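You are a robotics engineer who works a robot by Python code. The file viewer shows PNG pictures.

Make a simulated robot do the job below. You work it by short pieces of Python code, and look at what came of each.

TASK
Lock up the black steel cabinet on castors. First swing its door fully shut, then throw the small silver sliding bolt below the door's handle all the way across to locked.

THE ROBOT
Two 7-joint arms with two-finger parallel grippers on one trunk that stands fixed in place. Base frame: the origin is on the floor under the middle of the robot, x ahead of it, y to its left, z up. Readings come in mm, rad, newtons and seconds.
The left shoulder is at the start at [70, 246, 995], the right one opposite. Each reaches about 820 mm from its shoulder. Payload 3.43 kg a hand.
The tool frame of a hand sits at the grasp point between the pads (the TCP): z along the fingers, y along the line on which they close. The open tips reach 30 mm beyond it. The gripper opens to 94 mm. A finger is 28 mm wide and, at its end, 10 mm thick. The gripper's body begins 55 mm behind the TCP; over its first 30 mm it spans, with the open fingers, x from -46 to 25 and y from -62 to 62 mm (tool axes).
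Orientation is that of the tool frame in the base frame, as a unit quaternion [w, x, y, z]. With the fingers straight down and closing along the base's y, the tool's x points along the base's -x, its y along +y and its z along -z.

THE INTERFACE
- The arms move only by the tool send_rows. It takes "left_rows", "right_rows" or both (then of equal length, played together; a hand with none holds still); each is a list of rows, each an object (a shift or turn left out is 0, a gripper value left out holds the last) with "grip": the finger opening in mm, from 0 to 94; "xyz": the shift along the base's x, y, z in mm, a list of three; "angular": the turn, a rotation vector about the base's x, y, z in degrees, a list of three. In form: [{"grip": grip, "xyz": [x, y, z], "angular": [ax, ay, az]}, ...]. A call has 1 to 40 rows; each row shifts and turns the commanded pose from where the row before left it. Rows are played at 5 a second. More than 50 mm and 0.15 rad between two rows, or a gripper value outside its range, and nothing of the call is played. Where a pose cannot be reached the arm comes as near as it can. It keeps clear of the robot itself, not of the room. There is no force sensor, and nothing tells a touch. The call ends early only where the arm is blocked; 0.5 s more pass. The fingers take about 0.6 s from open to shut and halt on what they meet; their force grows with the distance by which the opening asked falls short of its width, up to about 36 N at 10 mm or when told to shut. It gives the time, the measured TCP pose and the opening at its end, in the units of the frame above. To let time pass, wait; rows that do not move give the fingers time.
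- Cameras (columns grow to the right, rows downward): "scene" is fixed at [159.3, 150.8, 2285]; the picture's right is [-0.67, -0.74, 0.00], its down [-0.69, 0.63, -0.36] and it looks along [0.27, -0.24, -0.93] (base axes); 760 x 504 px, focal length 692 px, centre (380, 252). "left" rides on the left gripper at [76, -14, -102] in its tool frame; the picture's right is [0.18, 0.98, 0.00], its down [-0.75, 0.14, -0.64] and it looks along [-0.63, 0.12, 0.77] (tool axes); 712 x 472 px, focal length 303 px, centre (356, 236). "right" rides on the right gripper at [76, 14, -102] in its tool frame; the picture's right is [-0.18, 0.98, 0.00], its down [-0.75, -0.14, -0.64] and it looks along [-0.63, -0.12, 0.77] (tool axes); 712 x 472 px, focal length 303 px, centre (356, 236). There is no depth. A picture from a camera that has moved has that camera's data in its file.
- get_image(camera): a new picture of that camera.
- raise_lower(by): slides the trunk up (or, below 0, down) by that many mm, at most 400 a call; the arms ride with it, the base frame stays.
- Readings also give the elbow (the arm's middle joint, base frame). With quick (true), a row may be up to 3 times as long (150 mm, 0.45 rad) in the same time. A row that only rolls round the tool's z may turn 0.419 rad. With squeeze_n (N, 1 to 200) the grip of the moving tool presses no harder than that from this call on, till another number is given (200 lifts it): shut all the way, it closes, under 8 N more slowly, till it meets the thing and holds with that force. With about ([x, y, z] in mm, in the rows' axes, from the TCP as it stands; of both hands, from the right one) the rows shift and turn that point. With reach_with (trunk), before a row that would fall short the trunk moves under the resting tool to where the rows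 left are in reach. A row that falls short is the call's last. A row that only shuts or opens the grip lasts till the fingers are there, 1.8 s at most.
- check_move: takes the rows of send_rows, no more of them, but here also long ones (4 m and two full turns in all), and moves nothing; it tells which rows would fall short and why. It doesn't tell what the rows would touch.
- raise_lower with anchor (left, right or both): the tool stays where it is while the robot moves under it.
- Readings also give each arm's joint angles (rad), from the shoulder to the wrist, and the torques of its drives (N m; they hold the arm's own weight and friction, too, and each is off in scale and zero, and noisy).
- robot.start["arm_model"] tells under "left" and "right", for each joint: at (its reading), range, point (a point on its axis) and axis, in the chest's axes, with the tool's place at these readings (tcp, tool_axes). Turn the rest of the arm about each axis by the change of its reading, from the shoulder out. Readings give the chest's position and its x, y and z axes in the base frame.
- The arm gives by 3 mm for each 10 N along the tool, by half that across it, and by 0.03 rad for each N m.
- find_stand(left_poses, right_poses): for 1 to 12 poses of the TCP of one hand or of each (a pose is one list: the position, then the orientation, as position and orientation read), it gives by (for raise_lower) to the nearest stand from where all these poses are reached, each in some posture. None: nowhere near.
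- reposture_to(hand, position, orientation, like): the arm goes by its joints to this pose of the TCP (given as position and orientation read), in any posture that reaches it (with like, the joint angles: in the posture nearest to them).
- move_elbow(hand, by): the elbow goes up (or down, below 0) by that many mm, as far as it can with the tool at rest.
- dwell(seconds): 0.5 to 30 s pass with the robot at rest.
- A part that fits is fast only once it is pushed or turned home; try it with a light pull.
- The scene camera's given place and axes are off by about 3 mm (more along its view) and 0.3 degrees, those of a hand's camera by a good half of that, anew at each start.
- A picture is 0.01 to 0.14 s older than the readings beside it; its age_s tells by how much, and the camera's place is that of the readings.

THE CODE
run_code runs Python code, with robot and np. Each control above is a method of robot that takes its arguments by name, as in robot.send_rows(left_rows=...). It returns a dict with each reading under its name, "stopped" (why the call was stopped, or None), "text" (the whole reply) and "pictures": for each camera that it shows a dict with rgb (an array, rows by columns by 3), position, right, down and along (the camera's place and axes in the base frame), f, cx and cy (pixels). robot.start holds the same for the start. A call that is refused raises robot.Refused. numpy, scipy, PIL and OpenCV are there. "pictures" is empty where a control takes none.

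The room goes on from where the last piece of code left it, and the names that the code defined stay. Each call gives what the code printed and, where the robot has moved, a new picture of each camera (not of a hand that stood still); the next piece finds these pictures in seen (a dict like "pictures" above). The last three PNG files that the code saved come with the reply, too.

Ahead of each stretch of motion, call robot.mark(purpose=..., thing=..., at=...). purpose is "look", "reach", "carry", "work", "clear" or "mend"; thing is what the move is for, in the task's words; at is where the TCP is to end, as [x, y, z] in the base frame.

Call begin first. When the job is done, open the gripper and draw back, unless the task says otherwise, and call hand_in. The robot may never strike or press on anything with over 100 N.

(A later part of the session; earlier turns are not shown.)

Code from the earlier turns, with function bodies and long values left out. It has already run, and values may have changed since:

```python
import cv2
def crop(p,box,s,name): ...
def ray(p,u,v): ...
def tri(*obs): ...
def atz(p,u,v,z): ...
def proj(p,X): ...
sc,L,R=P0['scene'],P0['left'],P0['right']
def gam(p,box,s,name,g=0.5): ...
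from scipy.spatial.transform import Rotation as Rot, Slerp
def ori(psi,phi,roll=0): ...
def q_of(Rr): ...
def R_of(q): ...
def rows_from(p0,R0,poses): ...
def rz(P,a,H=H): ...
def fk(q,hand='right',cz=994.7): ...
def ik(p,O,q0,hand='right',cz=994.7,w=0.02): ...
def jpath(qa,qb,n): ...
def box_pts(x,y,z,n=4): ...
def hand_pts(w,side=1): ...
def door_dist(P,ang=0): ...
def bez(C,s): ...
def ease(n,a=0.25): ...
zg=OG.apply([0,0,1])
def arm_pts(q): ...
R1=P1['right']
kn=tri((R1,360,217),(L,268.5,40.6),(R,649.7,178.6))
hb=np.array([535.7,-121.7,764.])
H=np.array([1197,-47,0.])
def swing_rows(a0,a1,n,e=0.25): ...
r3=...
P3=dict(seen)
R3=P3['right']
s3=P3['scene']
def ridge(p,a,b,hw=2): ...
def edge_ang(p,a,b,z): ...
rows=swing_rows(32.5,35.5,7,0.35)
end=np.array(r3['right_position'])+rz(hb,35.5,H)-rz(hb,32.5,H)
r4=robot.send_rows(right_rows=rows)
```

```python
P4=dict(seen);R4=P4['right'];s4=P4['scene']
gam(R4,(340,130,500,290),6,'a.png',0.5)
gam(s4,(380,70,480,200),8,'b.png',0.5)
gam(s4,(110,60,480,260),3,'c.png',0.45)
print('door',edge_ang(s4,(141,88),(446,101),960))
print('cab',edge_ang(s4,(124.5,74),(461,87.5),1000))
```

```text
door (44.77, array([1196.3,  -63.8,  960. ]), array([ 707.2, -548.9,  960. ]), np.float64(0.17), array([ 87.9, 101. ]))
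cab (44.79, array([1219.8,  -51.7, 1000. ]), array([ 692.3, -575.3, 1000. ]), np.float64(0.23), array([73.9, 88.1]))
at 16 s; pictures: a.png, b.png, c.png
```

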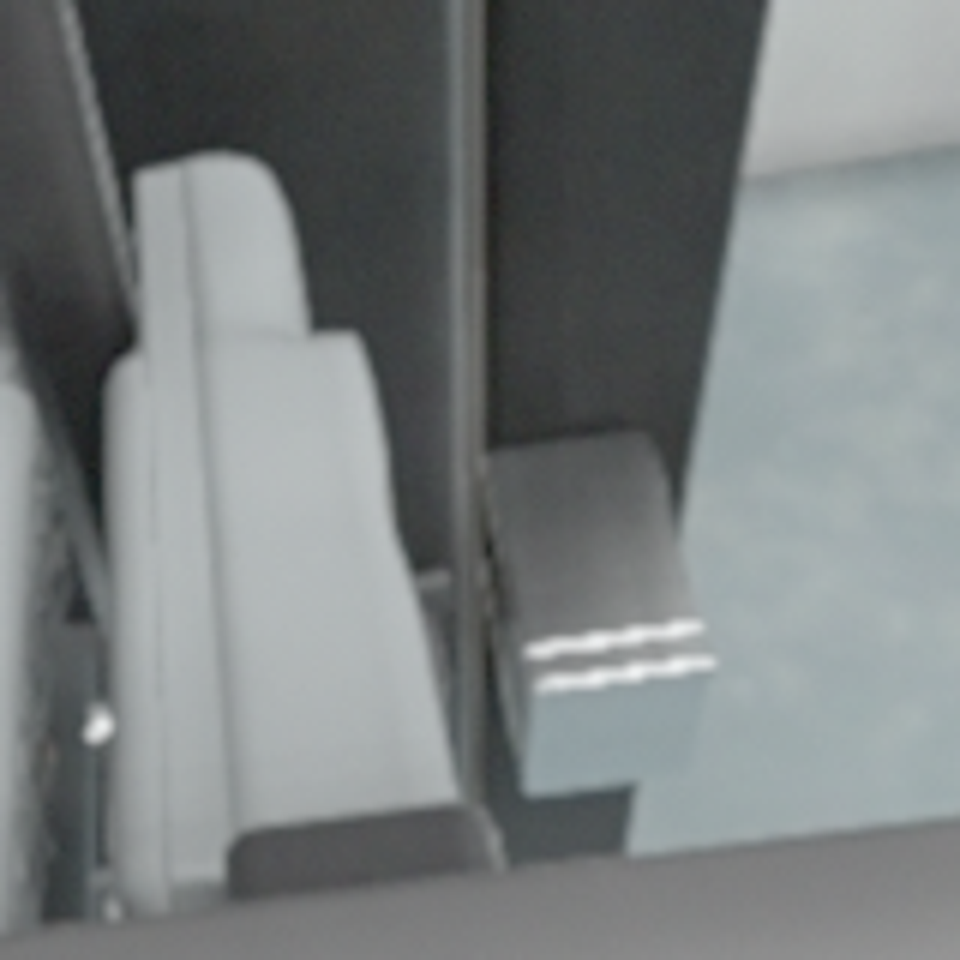

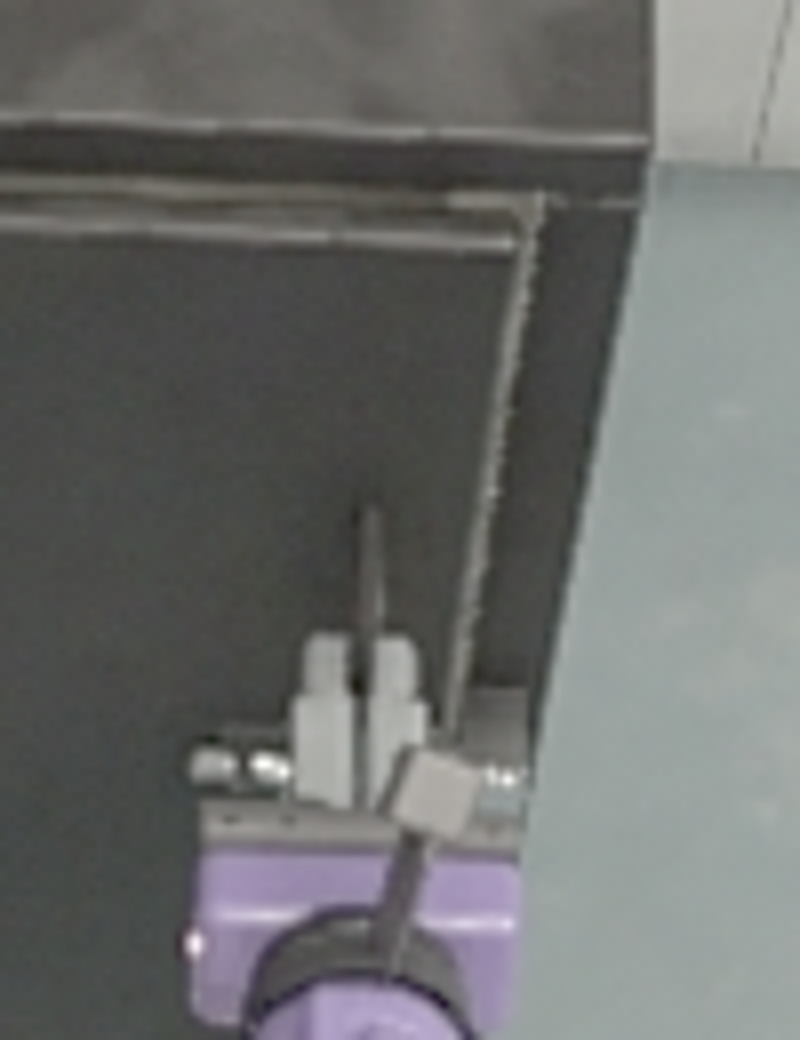

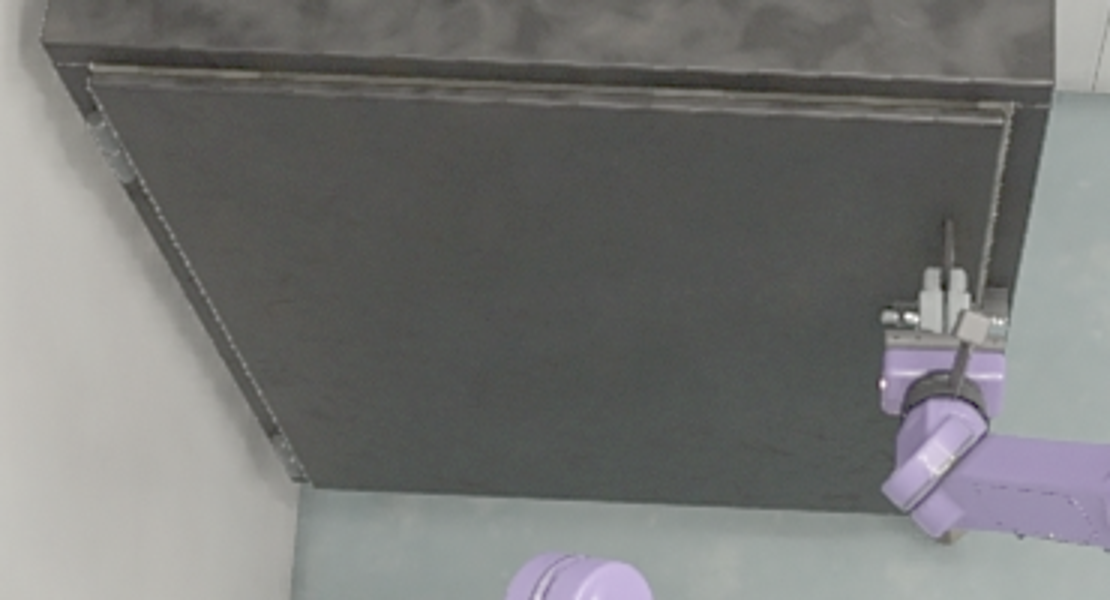

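```python
a=np.radians(44.8);T=-np.array([np.cos(a),np.sin(a),0]);N=np.array([T[1],-T[0],0])
pm=np.array(r4['right_position'])
knob=pm+15*zg+Rot.from_rotvec([0,0,np.radians(34.9)]).apply(kn[0]-hb);knob[2]=665.5
print(T,N,knob)
pre2=knob-56*zg
pc=pm-2*N
C=[pc,pc+48*N+[0,0,-5],pre2+10*N+[0,0,35],pre2]
pts=[pc]+[bez(C,s) for s in ease(11,0.3)]
bar=pm+15*zg
for p in pts: print(p,'tip ahead of bar',round(float(-(p+30*zg-bar)@N+4.3),1),'side',round(float((p-bar)@T),1))
rows=[{'grip':36}]+[{'xyz':[float(v) for v in b-a_]} for a_,b in zip(pts[:-1],pts[1:])]
chk=robot.check_move(right_rows=rows);print(chk['text'])
if chk['text'].startswith('every row'):
    robot.mark(purpose='reach',thing="the sliding bolt's knob",at=[float(v) for v in pre2])
    r5=robot.send_rows(right_rows=rows);print(pre2);print(r5['text'])
```

```text
[-0.7 -0.7 -0. ] [-0.7  0.7  0. ] [ 710.2 -482.1  665.5]
[ 690.7 -483.6  769.1] tip ahead of bar 20.6 side 0.0
[ 688.  -480.9  768.6] tip ahead of bar 16.7 side 0.0
[ 681.6 -473.8  766.3] tip ahead of bar 7.2 side -0.4
[ 674.6 -465.   761. ] tip ahead of bar -4.0 side -1.6
[ 669.6 -457.2  752.9] tip ahead of bar -13.0 side -3.6
[ 666.9 -451.   742.8] tip ahead of bar -19.3 side -6.1
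[ 666.1 -446.5  731.2] tip ahead of bar -23.1 side -8.6
[ 666.7 -443.7  718.7] tip ahead of bar -24.7 side -11.0
[ 668.3 -442.5  705.8] tip ahead of bar -24.4 side -13.0
[ 670.4 -442.8  693.8] tip ahead of bar -22.7 side -14.3
[ 672.  -443.9  685.7] tip ahead of bar -20.8 side -14.7
[ 672.6 -444.4  682.8] tip ahead of bar -20.0 side -14.7
every row is in reach
[ 672.6 -444.4  682.8]
clock: 19.5
left_position: [569.3, -31.3, 905.0]
left_orientation: [0.0, 0.001, 1.0, 0.0]
left_width: 94.2
left_joint angles: [2.255, -0.229, 0.616, 0.981, 0.113, -1.567, 1.124]
left_joint torques: [16.1, 5.89, 2.43, -8.53, 0.12, 0.05, 0.13]
left_elbow: [302.0, 163.4, 1152.0]
right_position: [673.5, -442.2, 679.4]
right_orientation: [0.226, 0.747, -0.309, 0.544]
right_width: 35.9
right_joint angles: [1.676, 0.475, 0.438, 1.234, -2.272, -1.25, -0.326]
right_joint torques: [12.74, -0.11, 5.11, -3.09, -0.86, -0.8, -0.09]
right_elbow: [338.4, -368.0, 996.0]
right joints allow a turn about the tool's z of: [3.84, -2.967]
trunk travel left (down, up): [-575.0, 265.0]
chest position: [0.5, 0.1, 994.4]
chest axes: [[1.0, 0.0, -0.0001], [0.0, 1.0, 0.0003], [0.0001, -0.0003, 1.0]]
at 20 s; pictures: scene, right
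```

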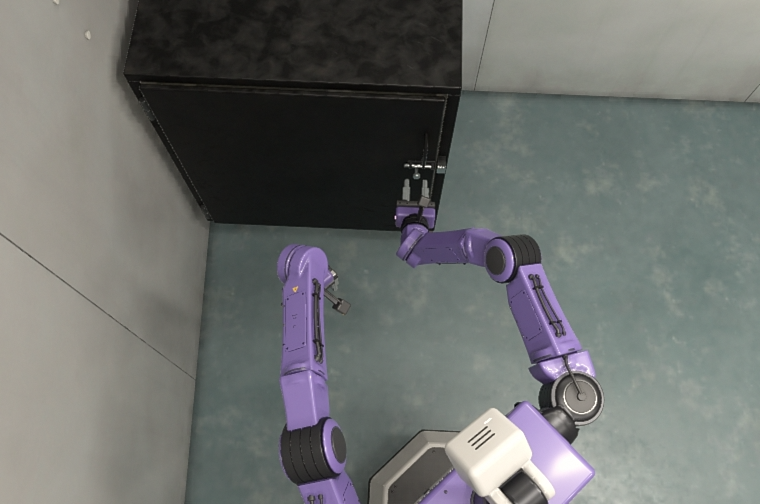

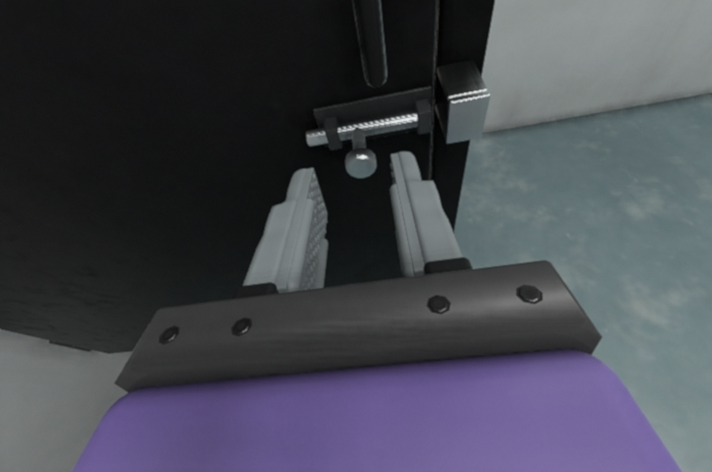

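```python
P5=dict(seen);R5=P5['right'];s5=P5['scene']
gam(R5,(290,40,510,200),6,'a.png',0.6)
gam(s5,(390,125,460,215),12,'b.png',0.55)
print('door',edge_ang(s5,(141,88),(446,101),960))
print(proj(R5,knob),proj(s5,knob))
print(atz(R5,360.5,163,665.5))
```

```text
door (44.78, array([1196.2,  -63.7,  960. ]), array([ 707.3, -548.9,  960. ]), np.float64(0.18), array([ 88., 101.]))
[359.2 159.5] [416.9 178.6]
[ 707.7 -480.4  665.5]
at 20 s; pictures: a.png, b.png
```

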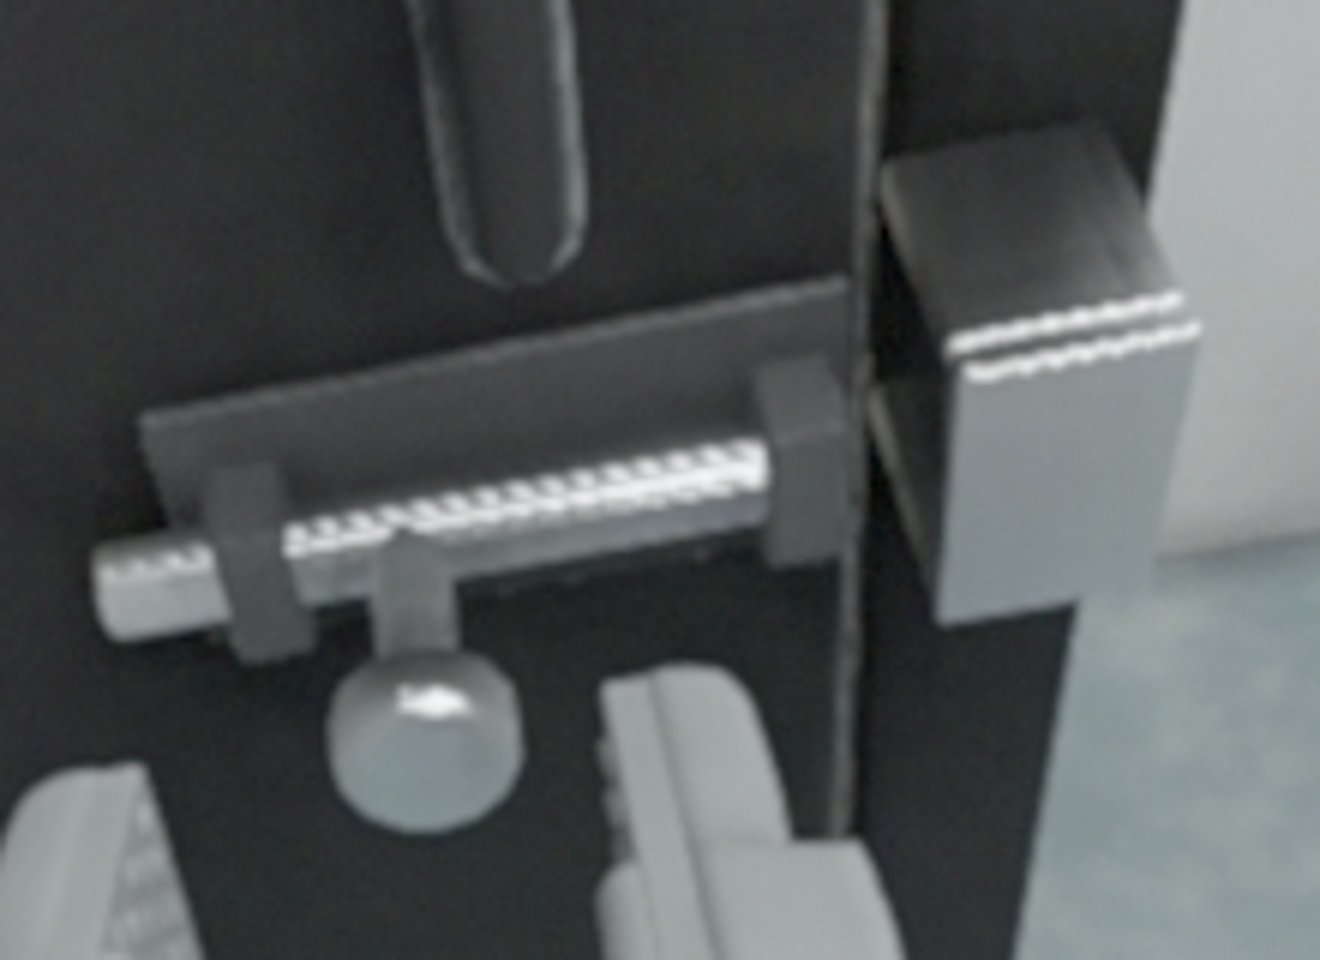

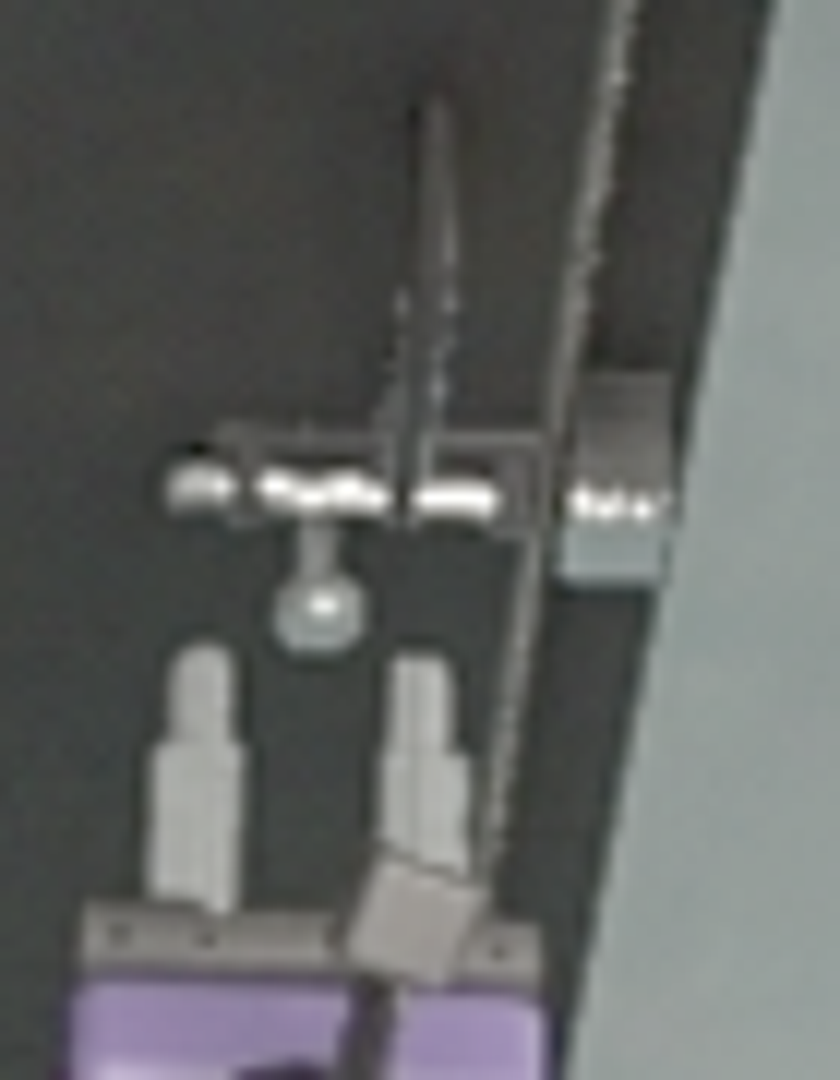

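```python
K=np.array([709,-481.5,665.])
def loc(X): r=np.array(X)-K;return np.array([r@T,r@N,X[2]])
def c5(x,y): return (R5,290+x/6,40+y/6)
def c4(x,y): return (R4,340+x/6,130+y/6)
def c3(x,y): return (R3,340+x/6,130+y/6)
for nm,obs in (('keeper front top L',(c5(962,375),c4(535,688),c3(512,468))),('front top R',(c5(1200,328),c4(716,662),c3(680,440))),('front bot L',(c5(940,622),c4(526,797),c3(503,593))),('back top R',(c5(1095,120),c4(650,432),c3(615,243))),('back top L',(c5(885,160),c4(488,450)))):
    x,e=tri(*obs);print(nm,loc(x),e)
for z in (663,665,667):
    print(z,{nm:loc(atz(*c5(x,y),z)) for nm,(x,y) in dict(knob=(427,740),knobL=(330,745),knobR=(524,735),tail=(100,592),g1L=(222,575),g1R=(298,562),stem=(412,555),g2L=(768,483),g2R=(845,470)).items()})
print('TCP',loc(r5['right_position']))
```

```text
keeper front top L [ 53.5 -22.7 675.4] [0.1, 0.4, 0.5]
front top R [ 74.9 -23.2 675.3] [0.2, 0.5, 0.6]
front bot L [ 53.  -21.7 647.1] [0.5, 0.2, 0.6]
back top R [ 73.8 -57.2 676.2] [0.2, 0.5, 0.7]
back top L [ 53.6 -58.1 675.7] [0.2, 0.2]
663 {'knob': array([  0.2,  -0.5, 663. ]), 'knobL': array([ -9.1,  -2.1, 663. ]), 'knobR': array([  9.3,   0.9, 663. ]), 'tail': array([-32.9, -30.1, 663. ]), 'g1L': array([-19.7, -29.3, 663. ]), 'g1R': array([-11.6, -29.1, 663. ]), 'stem': array([  0.3, -27. , 663. ]), 'g2L': array([ 36.7, -28. , 663. ]), 'g2R': array([ 44.2, -27.9, 663. ])}
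665 {'knob': array([  0.4,   1.5, 665. ]), 'knobL': array([ -8.7,   0. , 665. ]), 'knobR': array([  9.4,   3. , 665. ]), 'tail': array([-32.2, -27.6, 665. ]), 'g1L': array([-19.2, -26.7, 665. ]), 'g1R': array([-11.2, -26.6, 665. ]), 'stem': array([  0.5, -24.5, 665. ]), 'g2L': array([ 36.3, -25.5, 665. ]), 'g2R': array([ 43.7, -25.4, 665. ])}
667 {'knob': array([  0.6,   3.6, 667. ]), 'knobL': array([ -8.4,   2.1, 667. ]), 'knobR': array([  9.4,   5. , 667. ]), 'tail': array([-31.4, -25. , 667. ]), 'g1L': array([-18.6, -24.2, 667. ]), 'g1R': array([-10.8, -24.1, 667. ]), 'stem': array([  0.7, -22. , 667. ]), 'g2L': array([ 35.9, -23. , 667. ]), 'g2R': array([ 43.2, -22.9, 667. ])}
TCP [ -2.5  52.9 679.4]
at 20 s; pictures: none, as the robot has not moved
```

```python
K0=K+0.2*T-1.5*N;K0[2]=662.8
g2=K0-19*zg
d=g2-np.array(r5['right_position'])
ss=np.r_[0,ease(5,0.35)]
rows=[{'xyz':[float(v) for v in d*(b-a)]} for a,b in zip(ss[:-1],ss[1:])]+[{'grip':0}]
robot.mark(purpose='reach',thing="the sliding bolt's knob",at=[float(v) for v in g2])
r6=robot.send_rows(right_rows=rows,squeeze_n=30);print(loc(g2),loc(r6['right_position']));print(r6['text'])
```

```text
[  0.3  16.6 668.7] [ -0.2  16.8 669.7]
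clock: 21.6
left_position: [568.4, -31.0, 903.9]
left_orientation: [0.0, 0.001, 1.0, 0.0]
left_width: 94.2
left_joint angles: [2.255, -0.229, 0.616, 0.981, 0.113, -1.567, 1.124]
left_joint torques: [15.88, 5.48, 2.42, -7.97, 0.11, 0.09, 0.07]
left_elbow: [302.0, 163.4, 1152.0]
right_position: [697.3, -469.4, 669.7]
right_orientation: [0.226, 0.747, -0.309, 0.544]
right_width: 16.7
right_joint angles: [1.583, 0.438, 0.422, 1.019, -2.29, -1.086, -0.401]
right_joint torques: [13.19, -0.42, 3.69, -3.79, -0.65, -0.74, -0.05]
right_elbow: [337.3, -358.3, 971.6]
right joints allow a turn about the tool's z of: [3.84, -2.793]
trunk travel left (down, up): [-575.0, 265.0]
chest position: [0.5, 0.3, 994.4]
chest axes: [[1.0, 0.0, -0.0001], [0.0, 1.0, 0.0001], [0.0001, -0.0001, 1.0]]
at 22 s; pictures: scene, right
```

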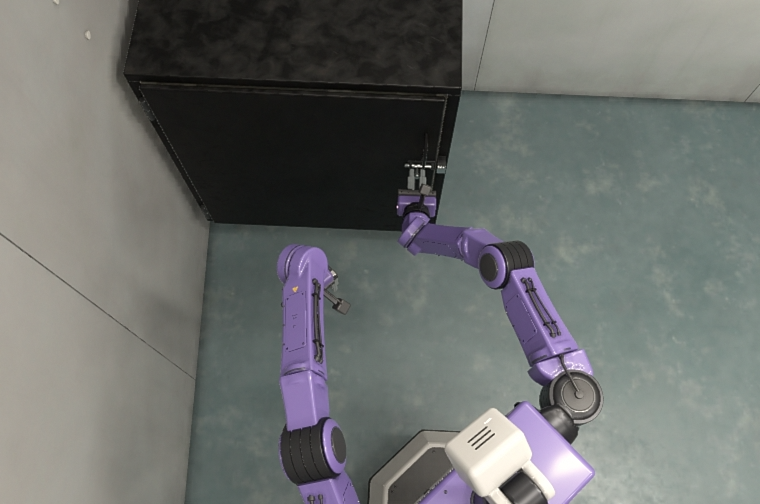

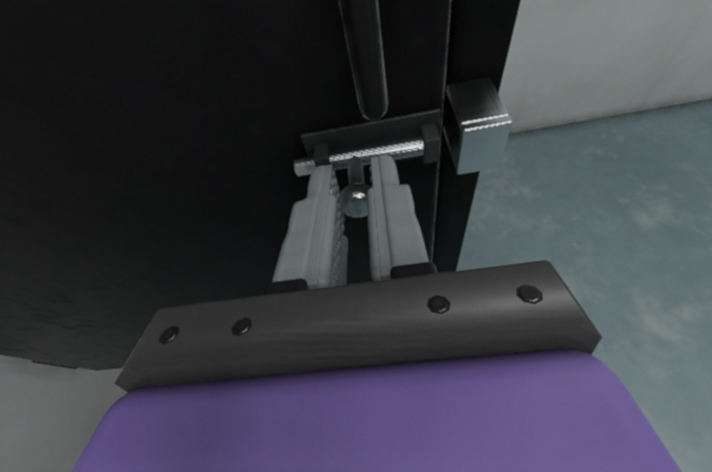

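```python
P6=dict(seen);R6=P6['right']
ss=np.r_[0,ease(8,0.3)]
d=25*T
rows=[{'xyz':[float(v) for v in d*(b-a)]} for a,b in zip(ss[:-1],ss[1:])]
robot.mark(purpose='work',thing="the sliding bolt",at=[float(v) for v in np.array(r6['right_position'])+d])
r7=robot.send_rows(right_rows=rows);print(loc(r6['right_position']),loc(r7['right_position']));print(r7['text'])
R7=robot.get_image(camera='right')['pictures']['right']
gam(R6,(270,60,530,240),5,'a.png',0.6);gam(R7,(230,60,490,240),5,'b.png',0.6)
```

```text
[ -0.2  16.8 669.7] [ 23.8  17.2 670.4]
clock: 23.6
left_position: [568.4, -30.8, 903.8]
left_orientation: [0.0, 0.001, 1.0, 0.0]
left_width: 94.2
left_joint angles: [2.255, -0.229, 0.616, 0.981, 0.113, -1.567, 1.124]
left_joint torques: [16.03, 6.44, 2.65, -8.03, 0.13, 0.09, 0.08]
left_elbow: [302.0, 163.4, 1152.0]
right_position: [680.0, -486.1, 670.4]
right_orientation: [0.223, 0.748, -0.308, 0.544]
right_width: 17.1
right_joint angles: [1.625, 0.489, 0.386, 1.11, -2.342, -1.101, -0.339]
right_joint torques: [12.72, 1.98, 2.62, -3.12, -0.18, -0.91, -0.03]
right_elbow: [329.5, -373.3, 986.0]
right joints allow a turn about the tool's z of: [3.84, -2.967]
trunk travel left (down, up): [-575.0, 265.0]
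chest position: [0.6, 0.5, 994.4]
chest axes: [[1.0, 0.0, -0.0002], [0.0, 1.0, -0.0001], [0.0002, 0.0001, 1.0]]
at 24 s; pictures: scene, right, a.png, b.png
```

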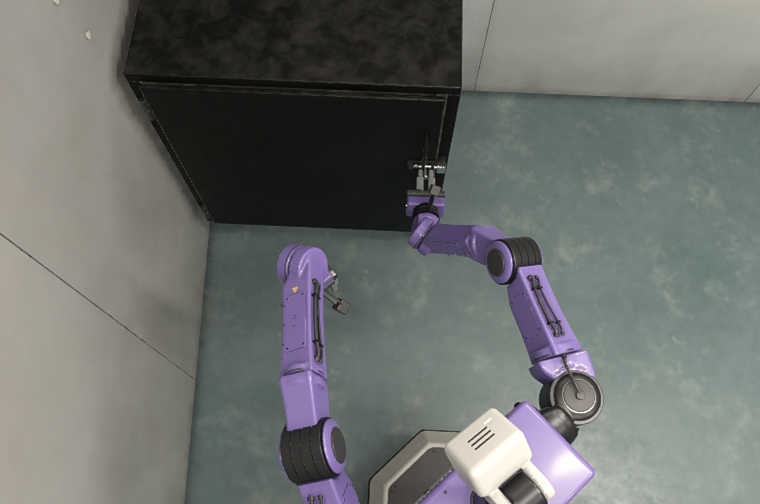

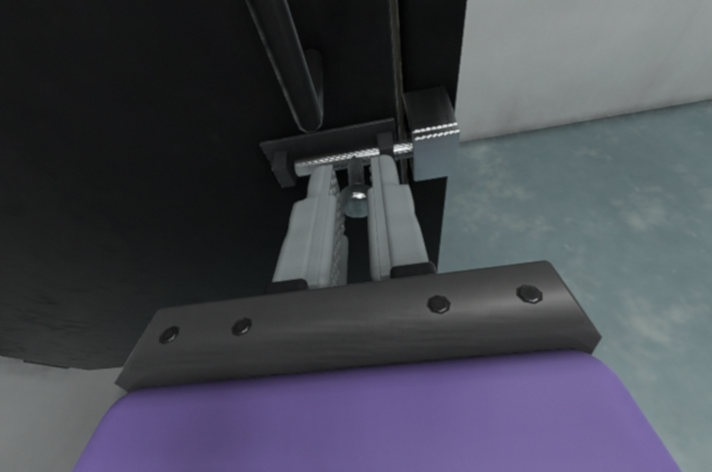

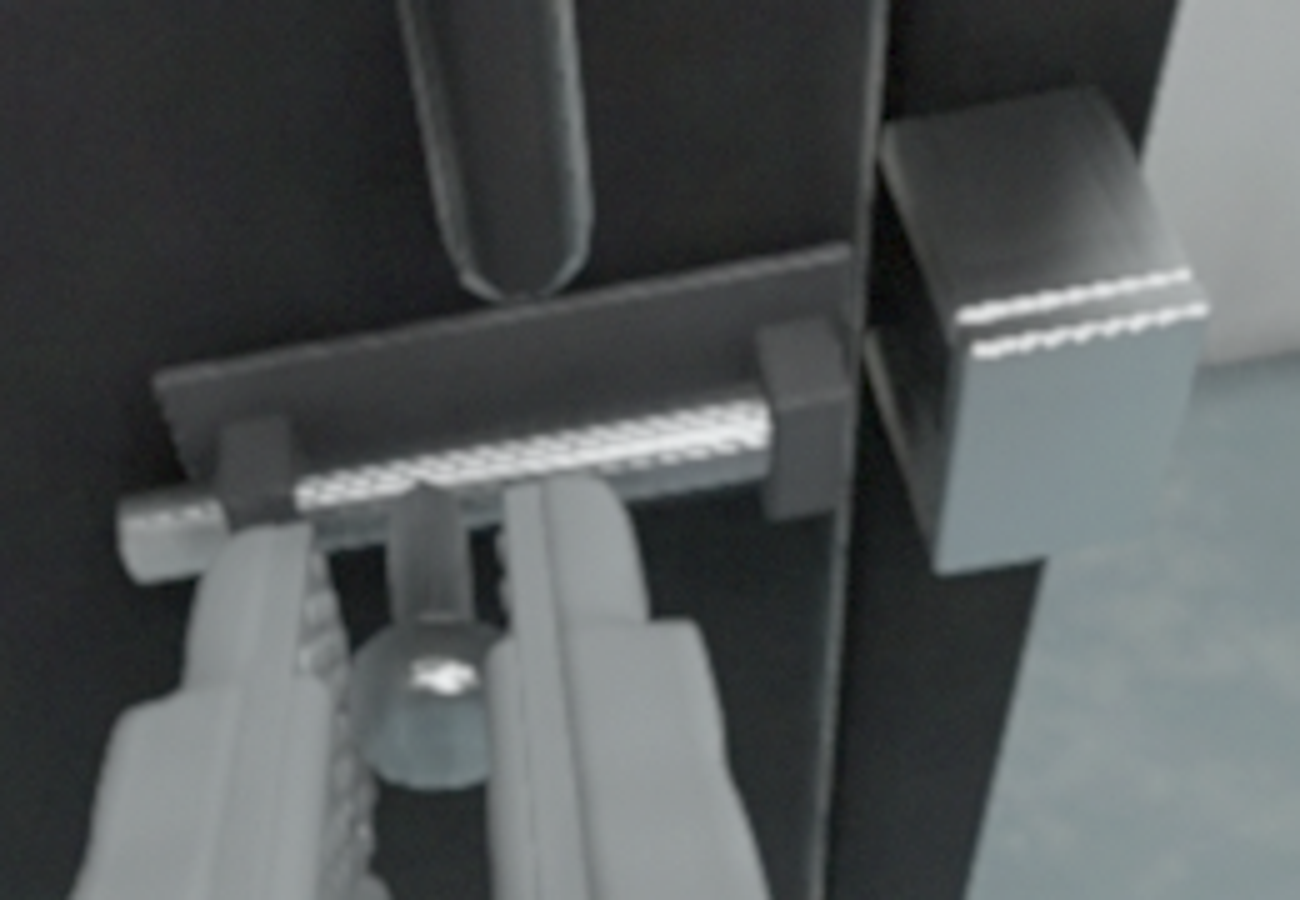

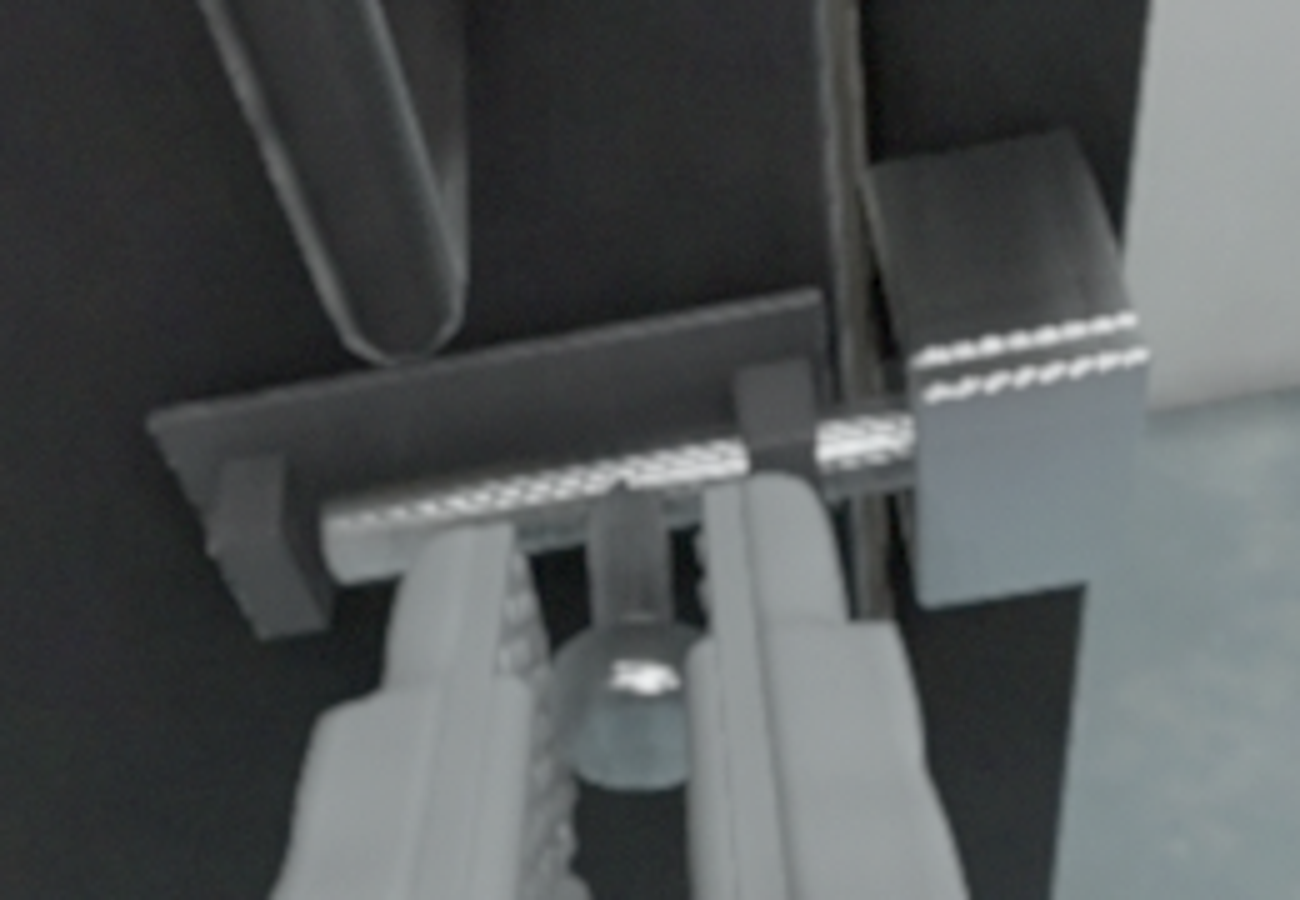

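```python
d=6*T
rows=[{'xyz':[float(v) for v in d/3]}]*3
robot.mark(purpose='work',thing="the sliding bolt",at=[float(v) for v in np.array(r7['right_position'])+d])
r8=robot.send_rows(right_rows=rows);print(loc(r7['right_position']),loc(r8['right_position']));print(r8['text'])
R8=robot.get_image(camera='right')['pictures']['right']
gam(R8,(230,60,490,240),5,'b.png',0.6)
```

```text
[ 23.8  17.2 670.4] [ 28.2  16.  670.3]
clock: 24.5
left_position: [568.9, -30.1, 903.9]
left_orientation: [0.0, 0.001, 1.0, 0.0]
left_width: 94.2
left_joint angles: [2.255, -0.229, 0.616, 0.981, 0.113, -1.567, 1.124]
left_joint torques: [15.9, 5.69, 2.47, -8.1, 0.13, 0.09, 0.05]
left_elbow: [302.0, 163.4, 1152.0]
right_position: [677.7, -490.0, 670.3]
right_orientation: [0.223, 0.748, -0.308, 0.544]
right_width: 17.1
right_joint angles: [1.634, 0.499, 0.379, 1.126, -2.351, -1.103, -0.328]
right_joint torques: [12.39, 4.5, 1.14, -3.27, 0.34, -1.2, -0.07]
right_elbow: [331.2, -376.0, 985.5]
right joints allow a turn about the tool's z of: [3.84, -3.142]
trunk travel left (down, up): [-575.0, 265.0]
chest position: [0.7, 0.1, 995.2]
chest axes: [[1.0, 0.0005, -0.0007], [-0.0005, 1.0, -0.0003], [0.0007, 0.0003, 1.0]]
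at 24 s; pictures: scene, right, b.png
```

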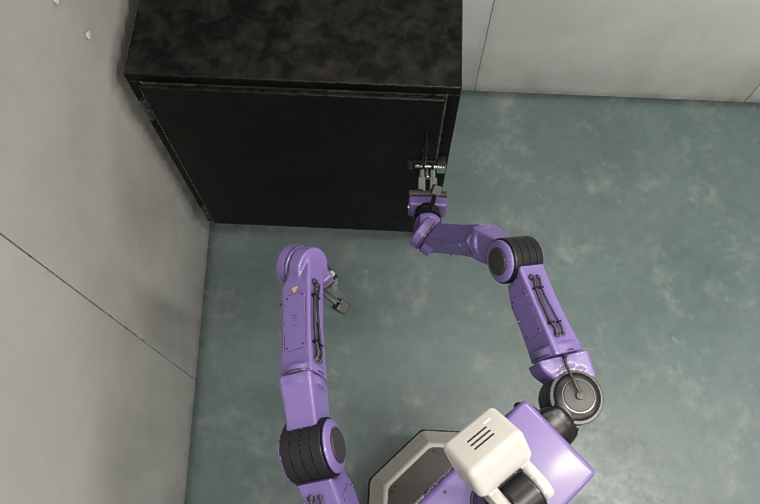

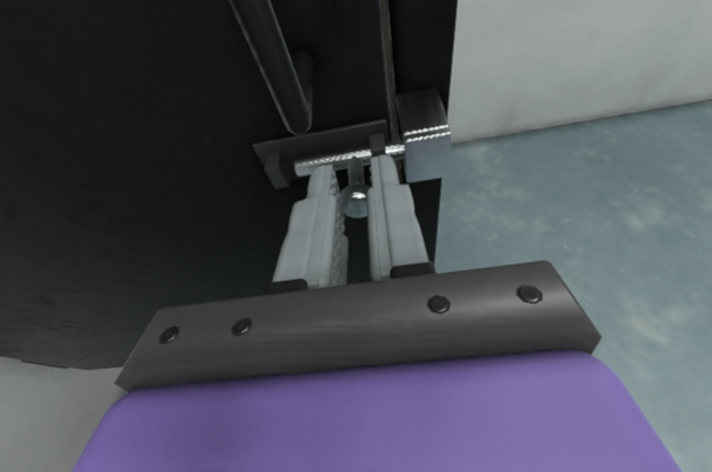

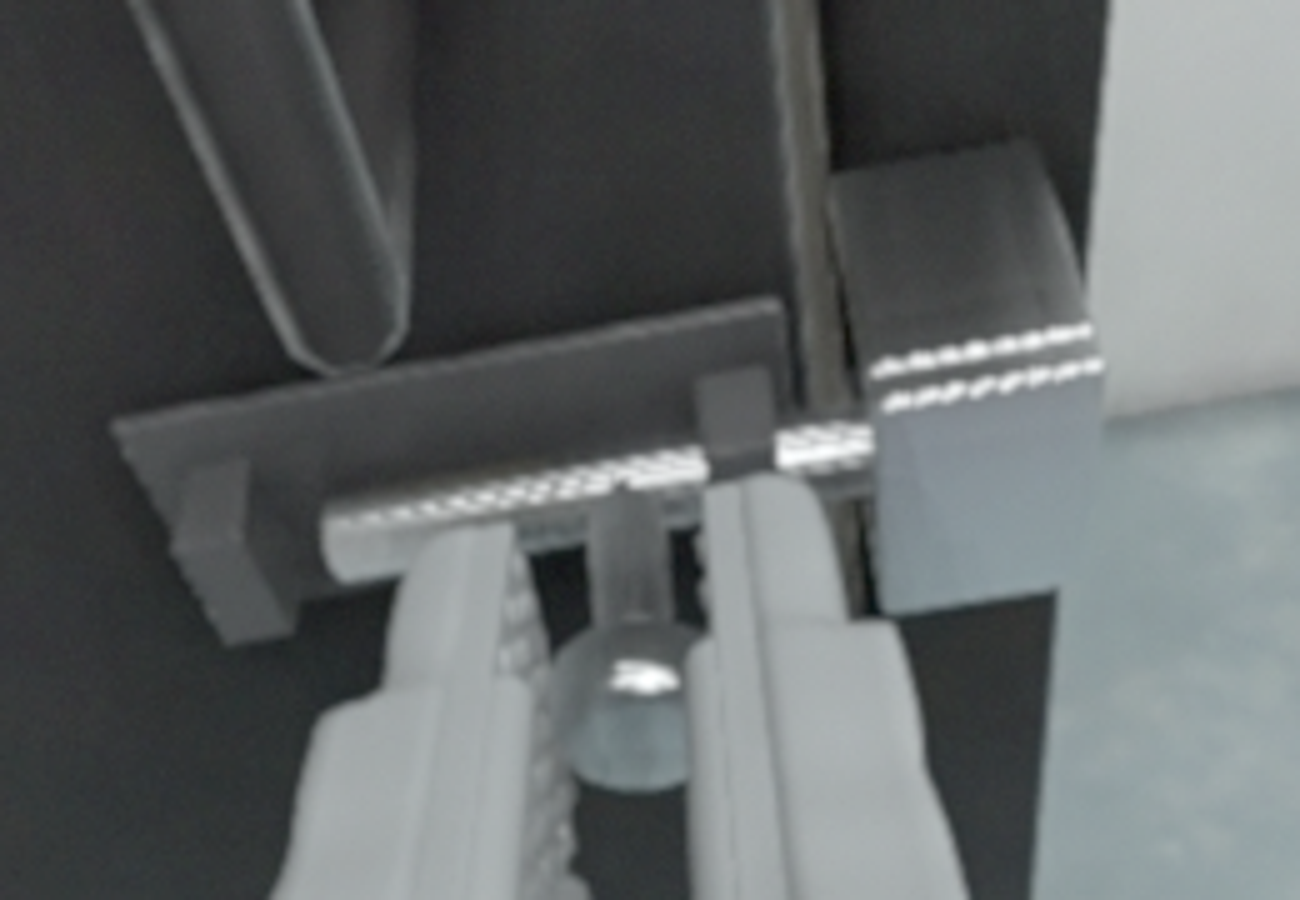

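```python
d=3*T
rows=[{'xyz':[float(v) for v in d/2]}]*2
robot.mark(purpose='work',thing="the sliding bolt",at=[float(v) for v in np.array(r8['right_position'])+d])
r9=robot.send_rows(right_rows=rows);print(loc(r8['right_position']),loc(r9['right_position']));print(r9['text'])
R9=robot.get_image(camera='right')['pictures']['right']
gam(R9,(230,60,490,240),5,'b.png',0.6)
def shift(A,B,box):
    a=cv2.resize(np.asarray(A['rgb']).astype(np.float32).mean(2),None,fx=5,fy=5,interpolation=cv2.INTER_CUBIC)
    b=cv2.resize(np.asarray(B['rgb']).astype(np.float32).mean(2),None,fx=5,fy=5,interpolation=cv2.INTER_CUBIC)
    x0,y0,x1,y1=[5*v for v in box];m=70
    r=cv2.matchTemplate(b[y0-m:y1+m,x0-m:x1+m],a[y0:y1,x0:x1],cv2.TM_CCOEFF_NORMED);k=np.unravel_index(r.argmax(),r.shape)
    return (k[1]-m)/5,(k[0]-m)/5,round(float(r.max()),2)
print('keeper',shift(R7,R8,(408,115,462,150)),shift(R8,R9,(400,118,454,150)),'tail',shift(R7,R8,(293,158,308,180)),shift(R8,R9,(293,158,308,180)))
```

```text
[ 28.2  16.  670.3] [ 28.2  16.6 670.4]
clock: 25.3
left_position: [569.3, -30.3, 904.0]
left_orientation: [-0.001, 0.001, 1.0, 0.0]
left_width: 94.2
left_joint angles: [2.255, -0.229, 0.616, 0.981, 0.113, -1.569, 1.124]
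left_joint torques: [16.29, 5.94, 2.58, -7.89, 0.11, 0.18, 0.03]
left_elbow: [302.0, 163.4, 1152.0]
right_position: [677.3, -489.6, 670.4]
right_orientation: [0.221, 0.749, -0.306, 0.544]
right_width: 17.1
right_joint angles: [1.641, 0.504, 0.375, 1.138, -2.356, -1.103, -0.323]
right_joint torques: [12.43, 8.24, -0.92, -3.82, 0.98, -1.85, -0.06]
right_elbow: [329.9, -379.3, 985.2]
right joints allow a turn about the tool's z of: [3.84, -3.142]
trunk travel left (down, up): [-575.0, 265.0]
chest position: [1.9, 0.4, 994.9]
chest axes: [[1.0, 0.0009, -0.0015], [-0.0009, 1.0, -0.0004], [0.0015, 0.0004, 1.0]]
keeper (np.float64(-8.4), np.float64(2.0), 0.98) (np.float64(0.8), np.float64(-0.8), 0.97) tail (np.float64(0.0), np.float64(0.0), 0.99) (np.float64(0.0), np.float64(0.0), 1.0)
at 25 s; pictures: scene, b.png
```

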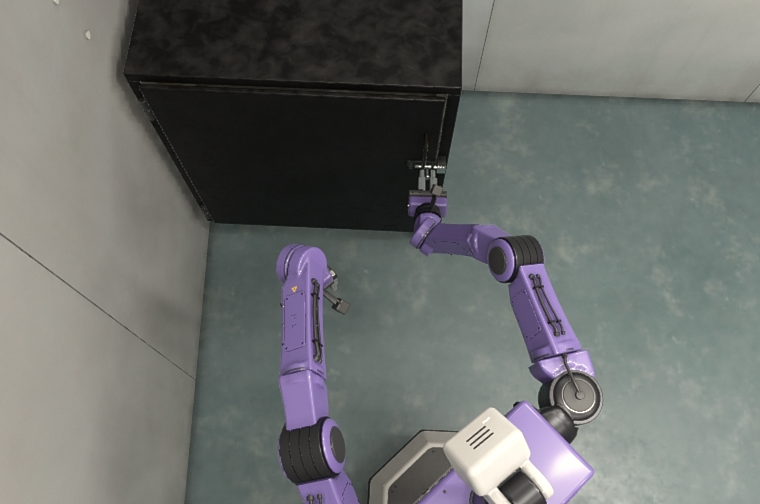

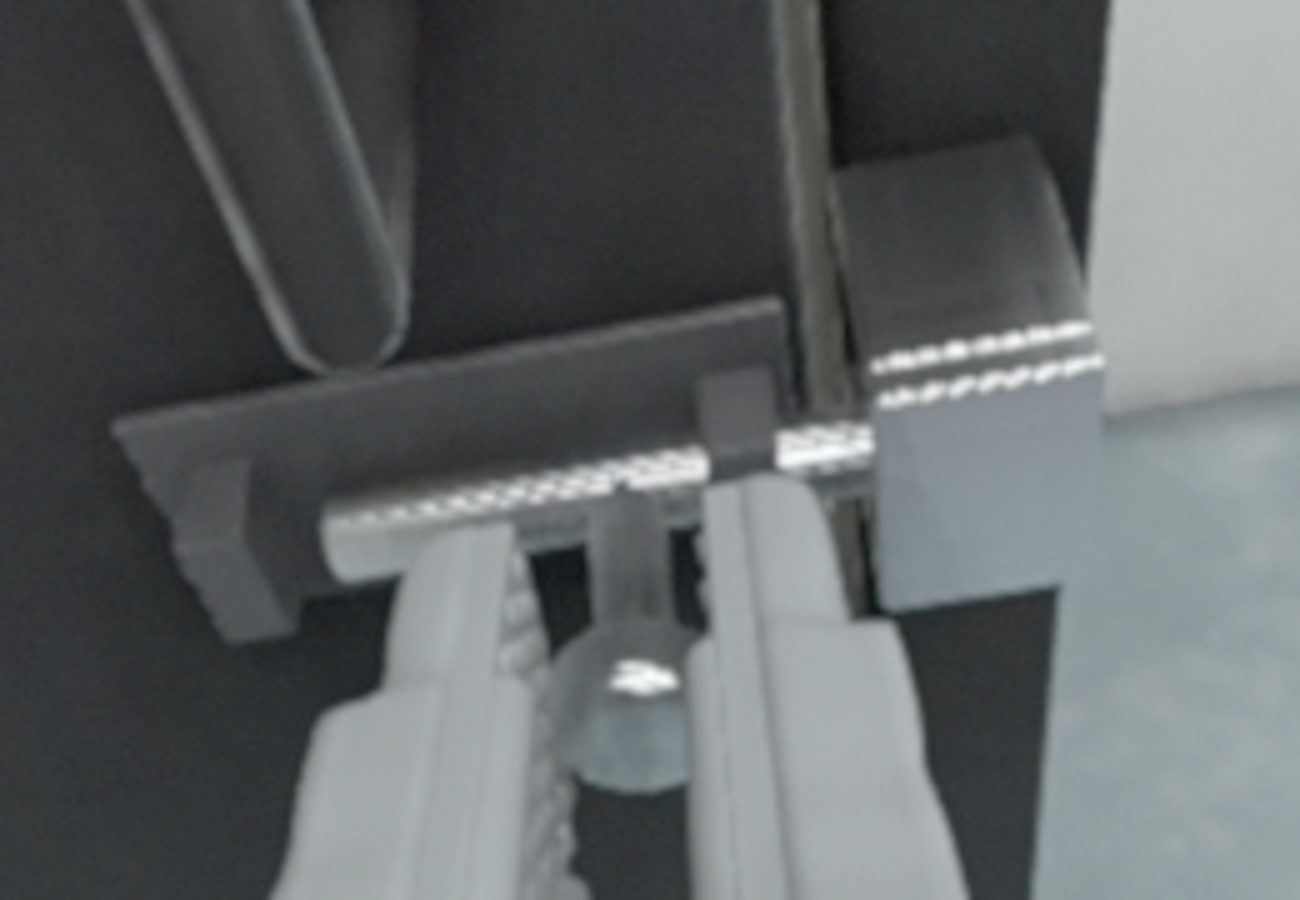

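```python
d=-120*zg
ss=np.r_[0,ease(8,0.35)]
rows=[{'grip':38}]+[{'xyz':[float(v) for v in d*(b-a)],'grip':float(38+56*np.clip((b-0.2)/0.6,0,1))} for a,b in zip(ss[:-1],ss[1:])]
chk=robot.check_move(right_rows=rows);print(chk['text'])
if chk['text'].startswith('every row'):
    robot.mark(purpose='clear',thing="the sliding bolt",at=[float(v) for v in np.array(r9['right_position'])+d])
    r10=robot.send_rows(right_rows=rows);print(r10['text'])
```

```text
every row is in reach
clock: 27.9
left_position: [569.4, -31.2, 904.9]
left_orientation: [0.0, 0.001, 1.0, 0.0]
left_width: 94.2
left_joint angles: [2.257, -0.229, 0.616, 0.979, 0.117, -1.573, 1.126]
left_joint torques: [16.0, 6.2, 2.58, -7.9, 0.09, 0.14, 0.07]
left_elbow: [296.9, 164.6, 1151.0]
right_position: [593.1, -413.5, 706.4]
right_orientation: [0.222, 0.749, -0.31, 0.542]
right_width: 94.3
right_joint angles: [1.885, 0.6, 0.389, 1.703, -2.239, -1.552, -0.136]
right_joint torques: [11.63, -1.8, 6.06, -1.64, -0.65, -0.95, 0.01]
right_elbow: [310.9, -400.2, 1041.6]
right joints allow a turn about the tool's z of: [3.665, -3.316]
trunk travel left (down, up): [-575.0, 265.0]
chest position: [-0.3, -0.4, 993.3]
chest axes: [[1.0, 0.0, -0.0001], [0.0, 1.0, 0.0002], [0.0001, -0.0002, 1.0]]
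at 28 s; pictures: scene, right
```

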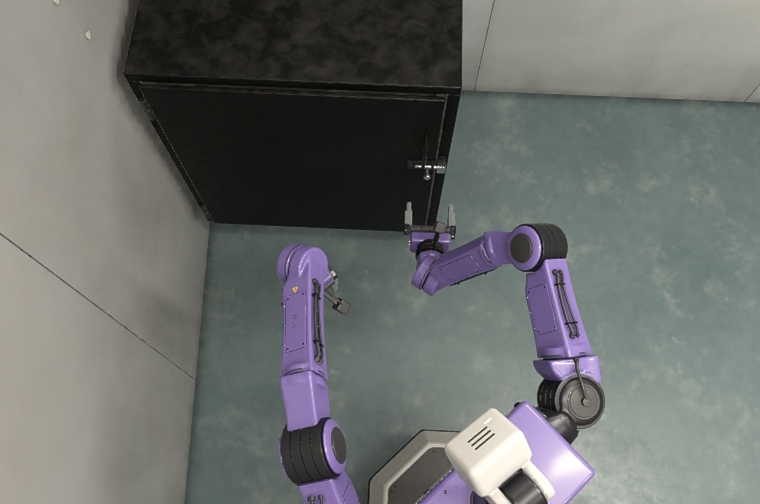

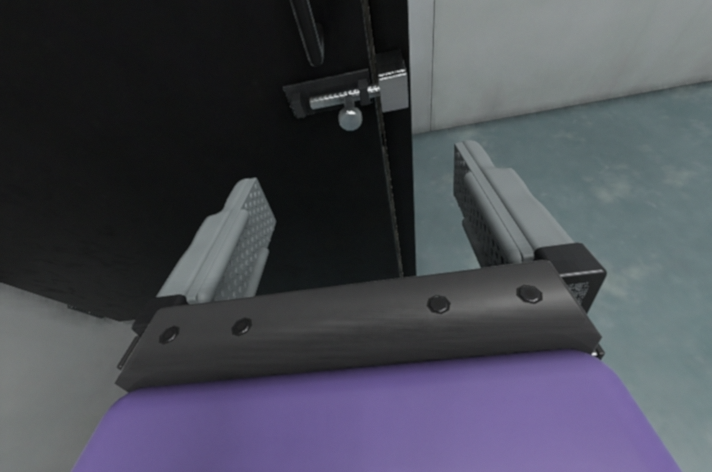

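```python
Rf,sf=seen['right'],seen['scene']
gam(Rf,(270,35,430,145),8,'a.png',0.6)
print('door',edge_ang(sf,(141,88),(446,101),960))
print('cab',edge_ang(sf,(124.5,74),(461,87.5),1000),'start',edge_ang(sc,(124.5,74),(461,87.5),1000))
print('knob',loc(atz(Rf,350.3,119,663)),'tail',loc(atz(Rf,310,103,663)),'keeper L',loc(atz(Rf,380.5,79,675.4)))
```

```text
door (44.71, array([1196.2,  -63.7,  960. ]), array([ 706.7, -548.3,  960. ]), np.float64(0.19), array([ 88. , 101.3]))
cab (44.79, array([1219.8,  -51.7, 1000. ]), array([ 692.3, -575.3, 1000. ]), np.float64(0.22), array([73.9, 88.1])) start (44.79, array([1219.8,  -51.7, 1000. ]), array([ 692.4, -575.4, 1000. ]), np.float64(0.22), array([73.9, 88. ]))
knob [ 27.7   3.1 663. ] tail [ -5.4 -27.1 663. ] keeper L [ 54.6 -20.4 675.4]
at 28 s; pictures: a.png
```

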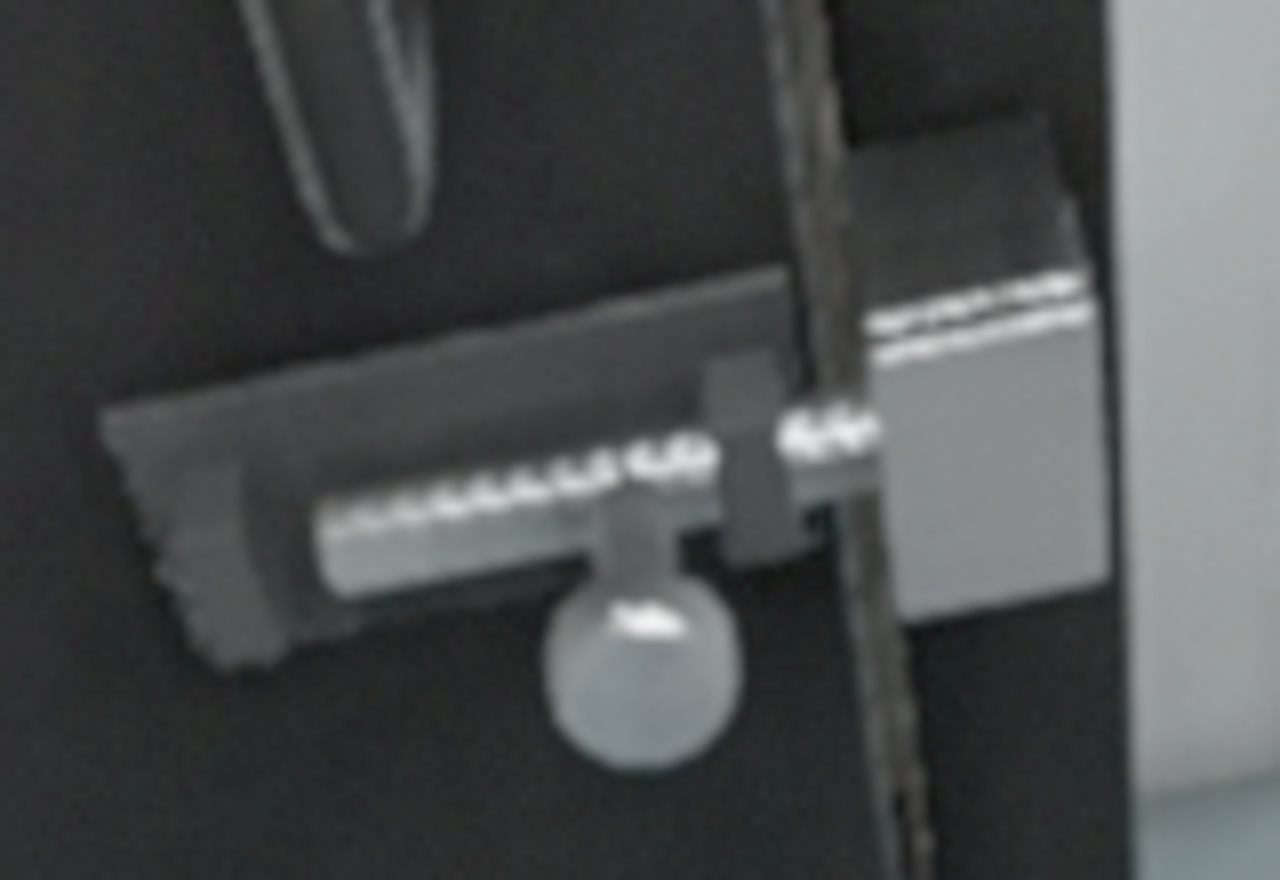

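```python
def tt(p,u,v,n=-29.):
    o,d=ray(p,u,v);s=(n-(o-K)@N)/(d@N);return round(float(loc(o+s*d)[0]),1)
print('before',[tt(R6,270+x/5,60+y/5) for x,y in ((120,540),(770,440))])
print('at stop',[tt(R9,230+x/5,60+y/5) for x,y in ((325,545),(708,465),(778,455))])
print('now',[tt(Rf,270+x/8,35+y/8) for x,y in ((319,550),(718,462),(781,450))])
```

```text
before [-31.8, 36.1]
at stop [-4.9, 36.8, 44.0]
now [-6.2, 36.7, 43.2]
at 28 s; pictures: none, as the robot has not moved
```

Request:
hand_in()

```text
Handed in.
```

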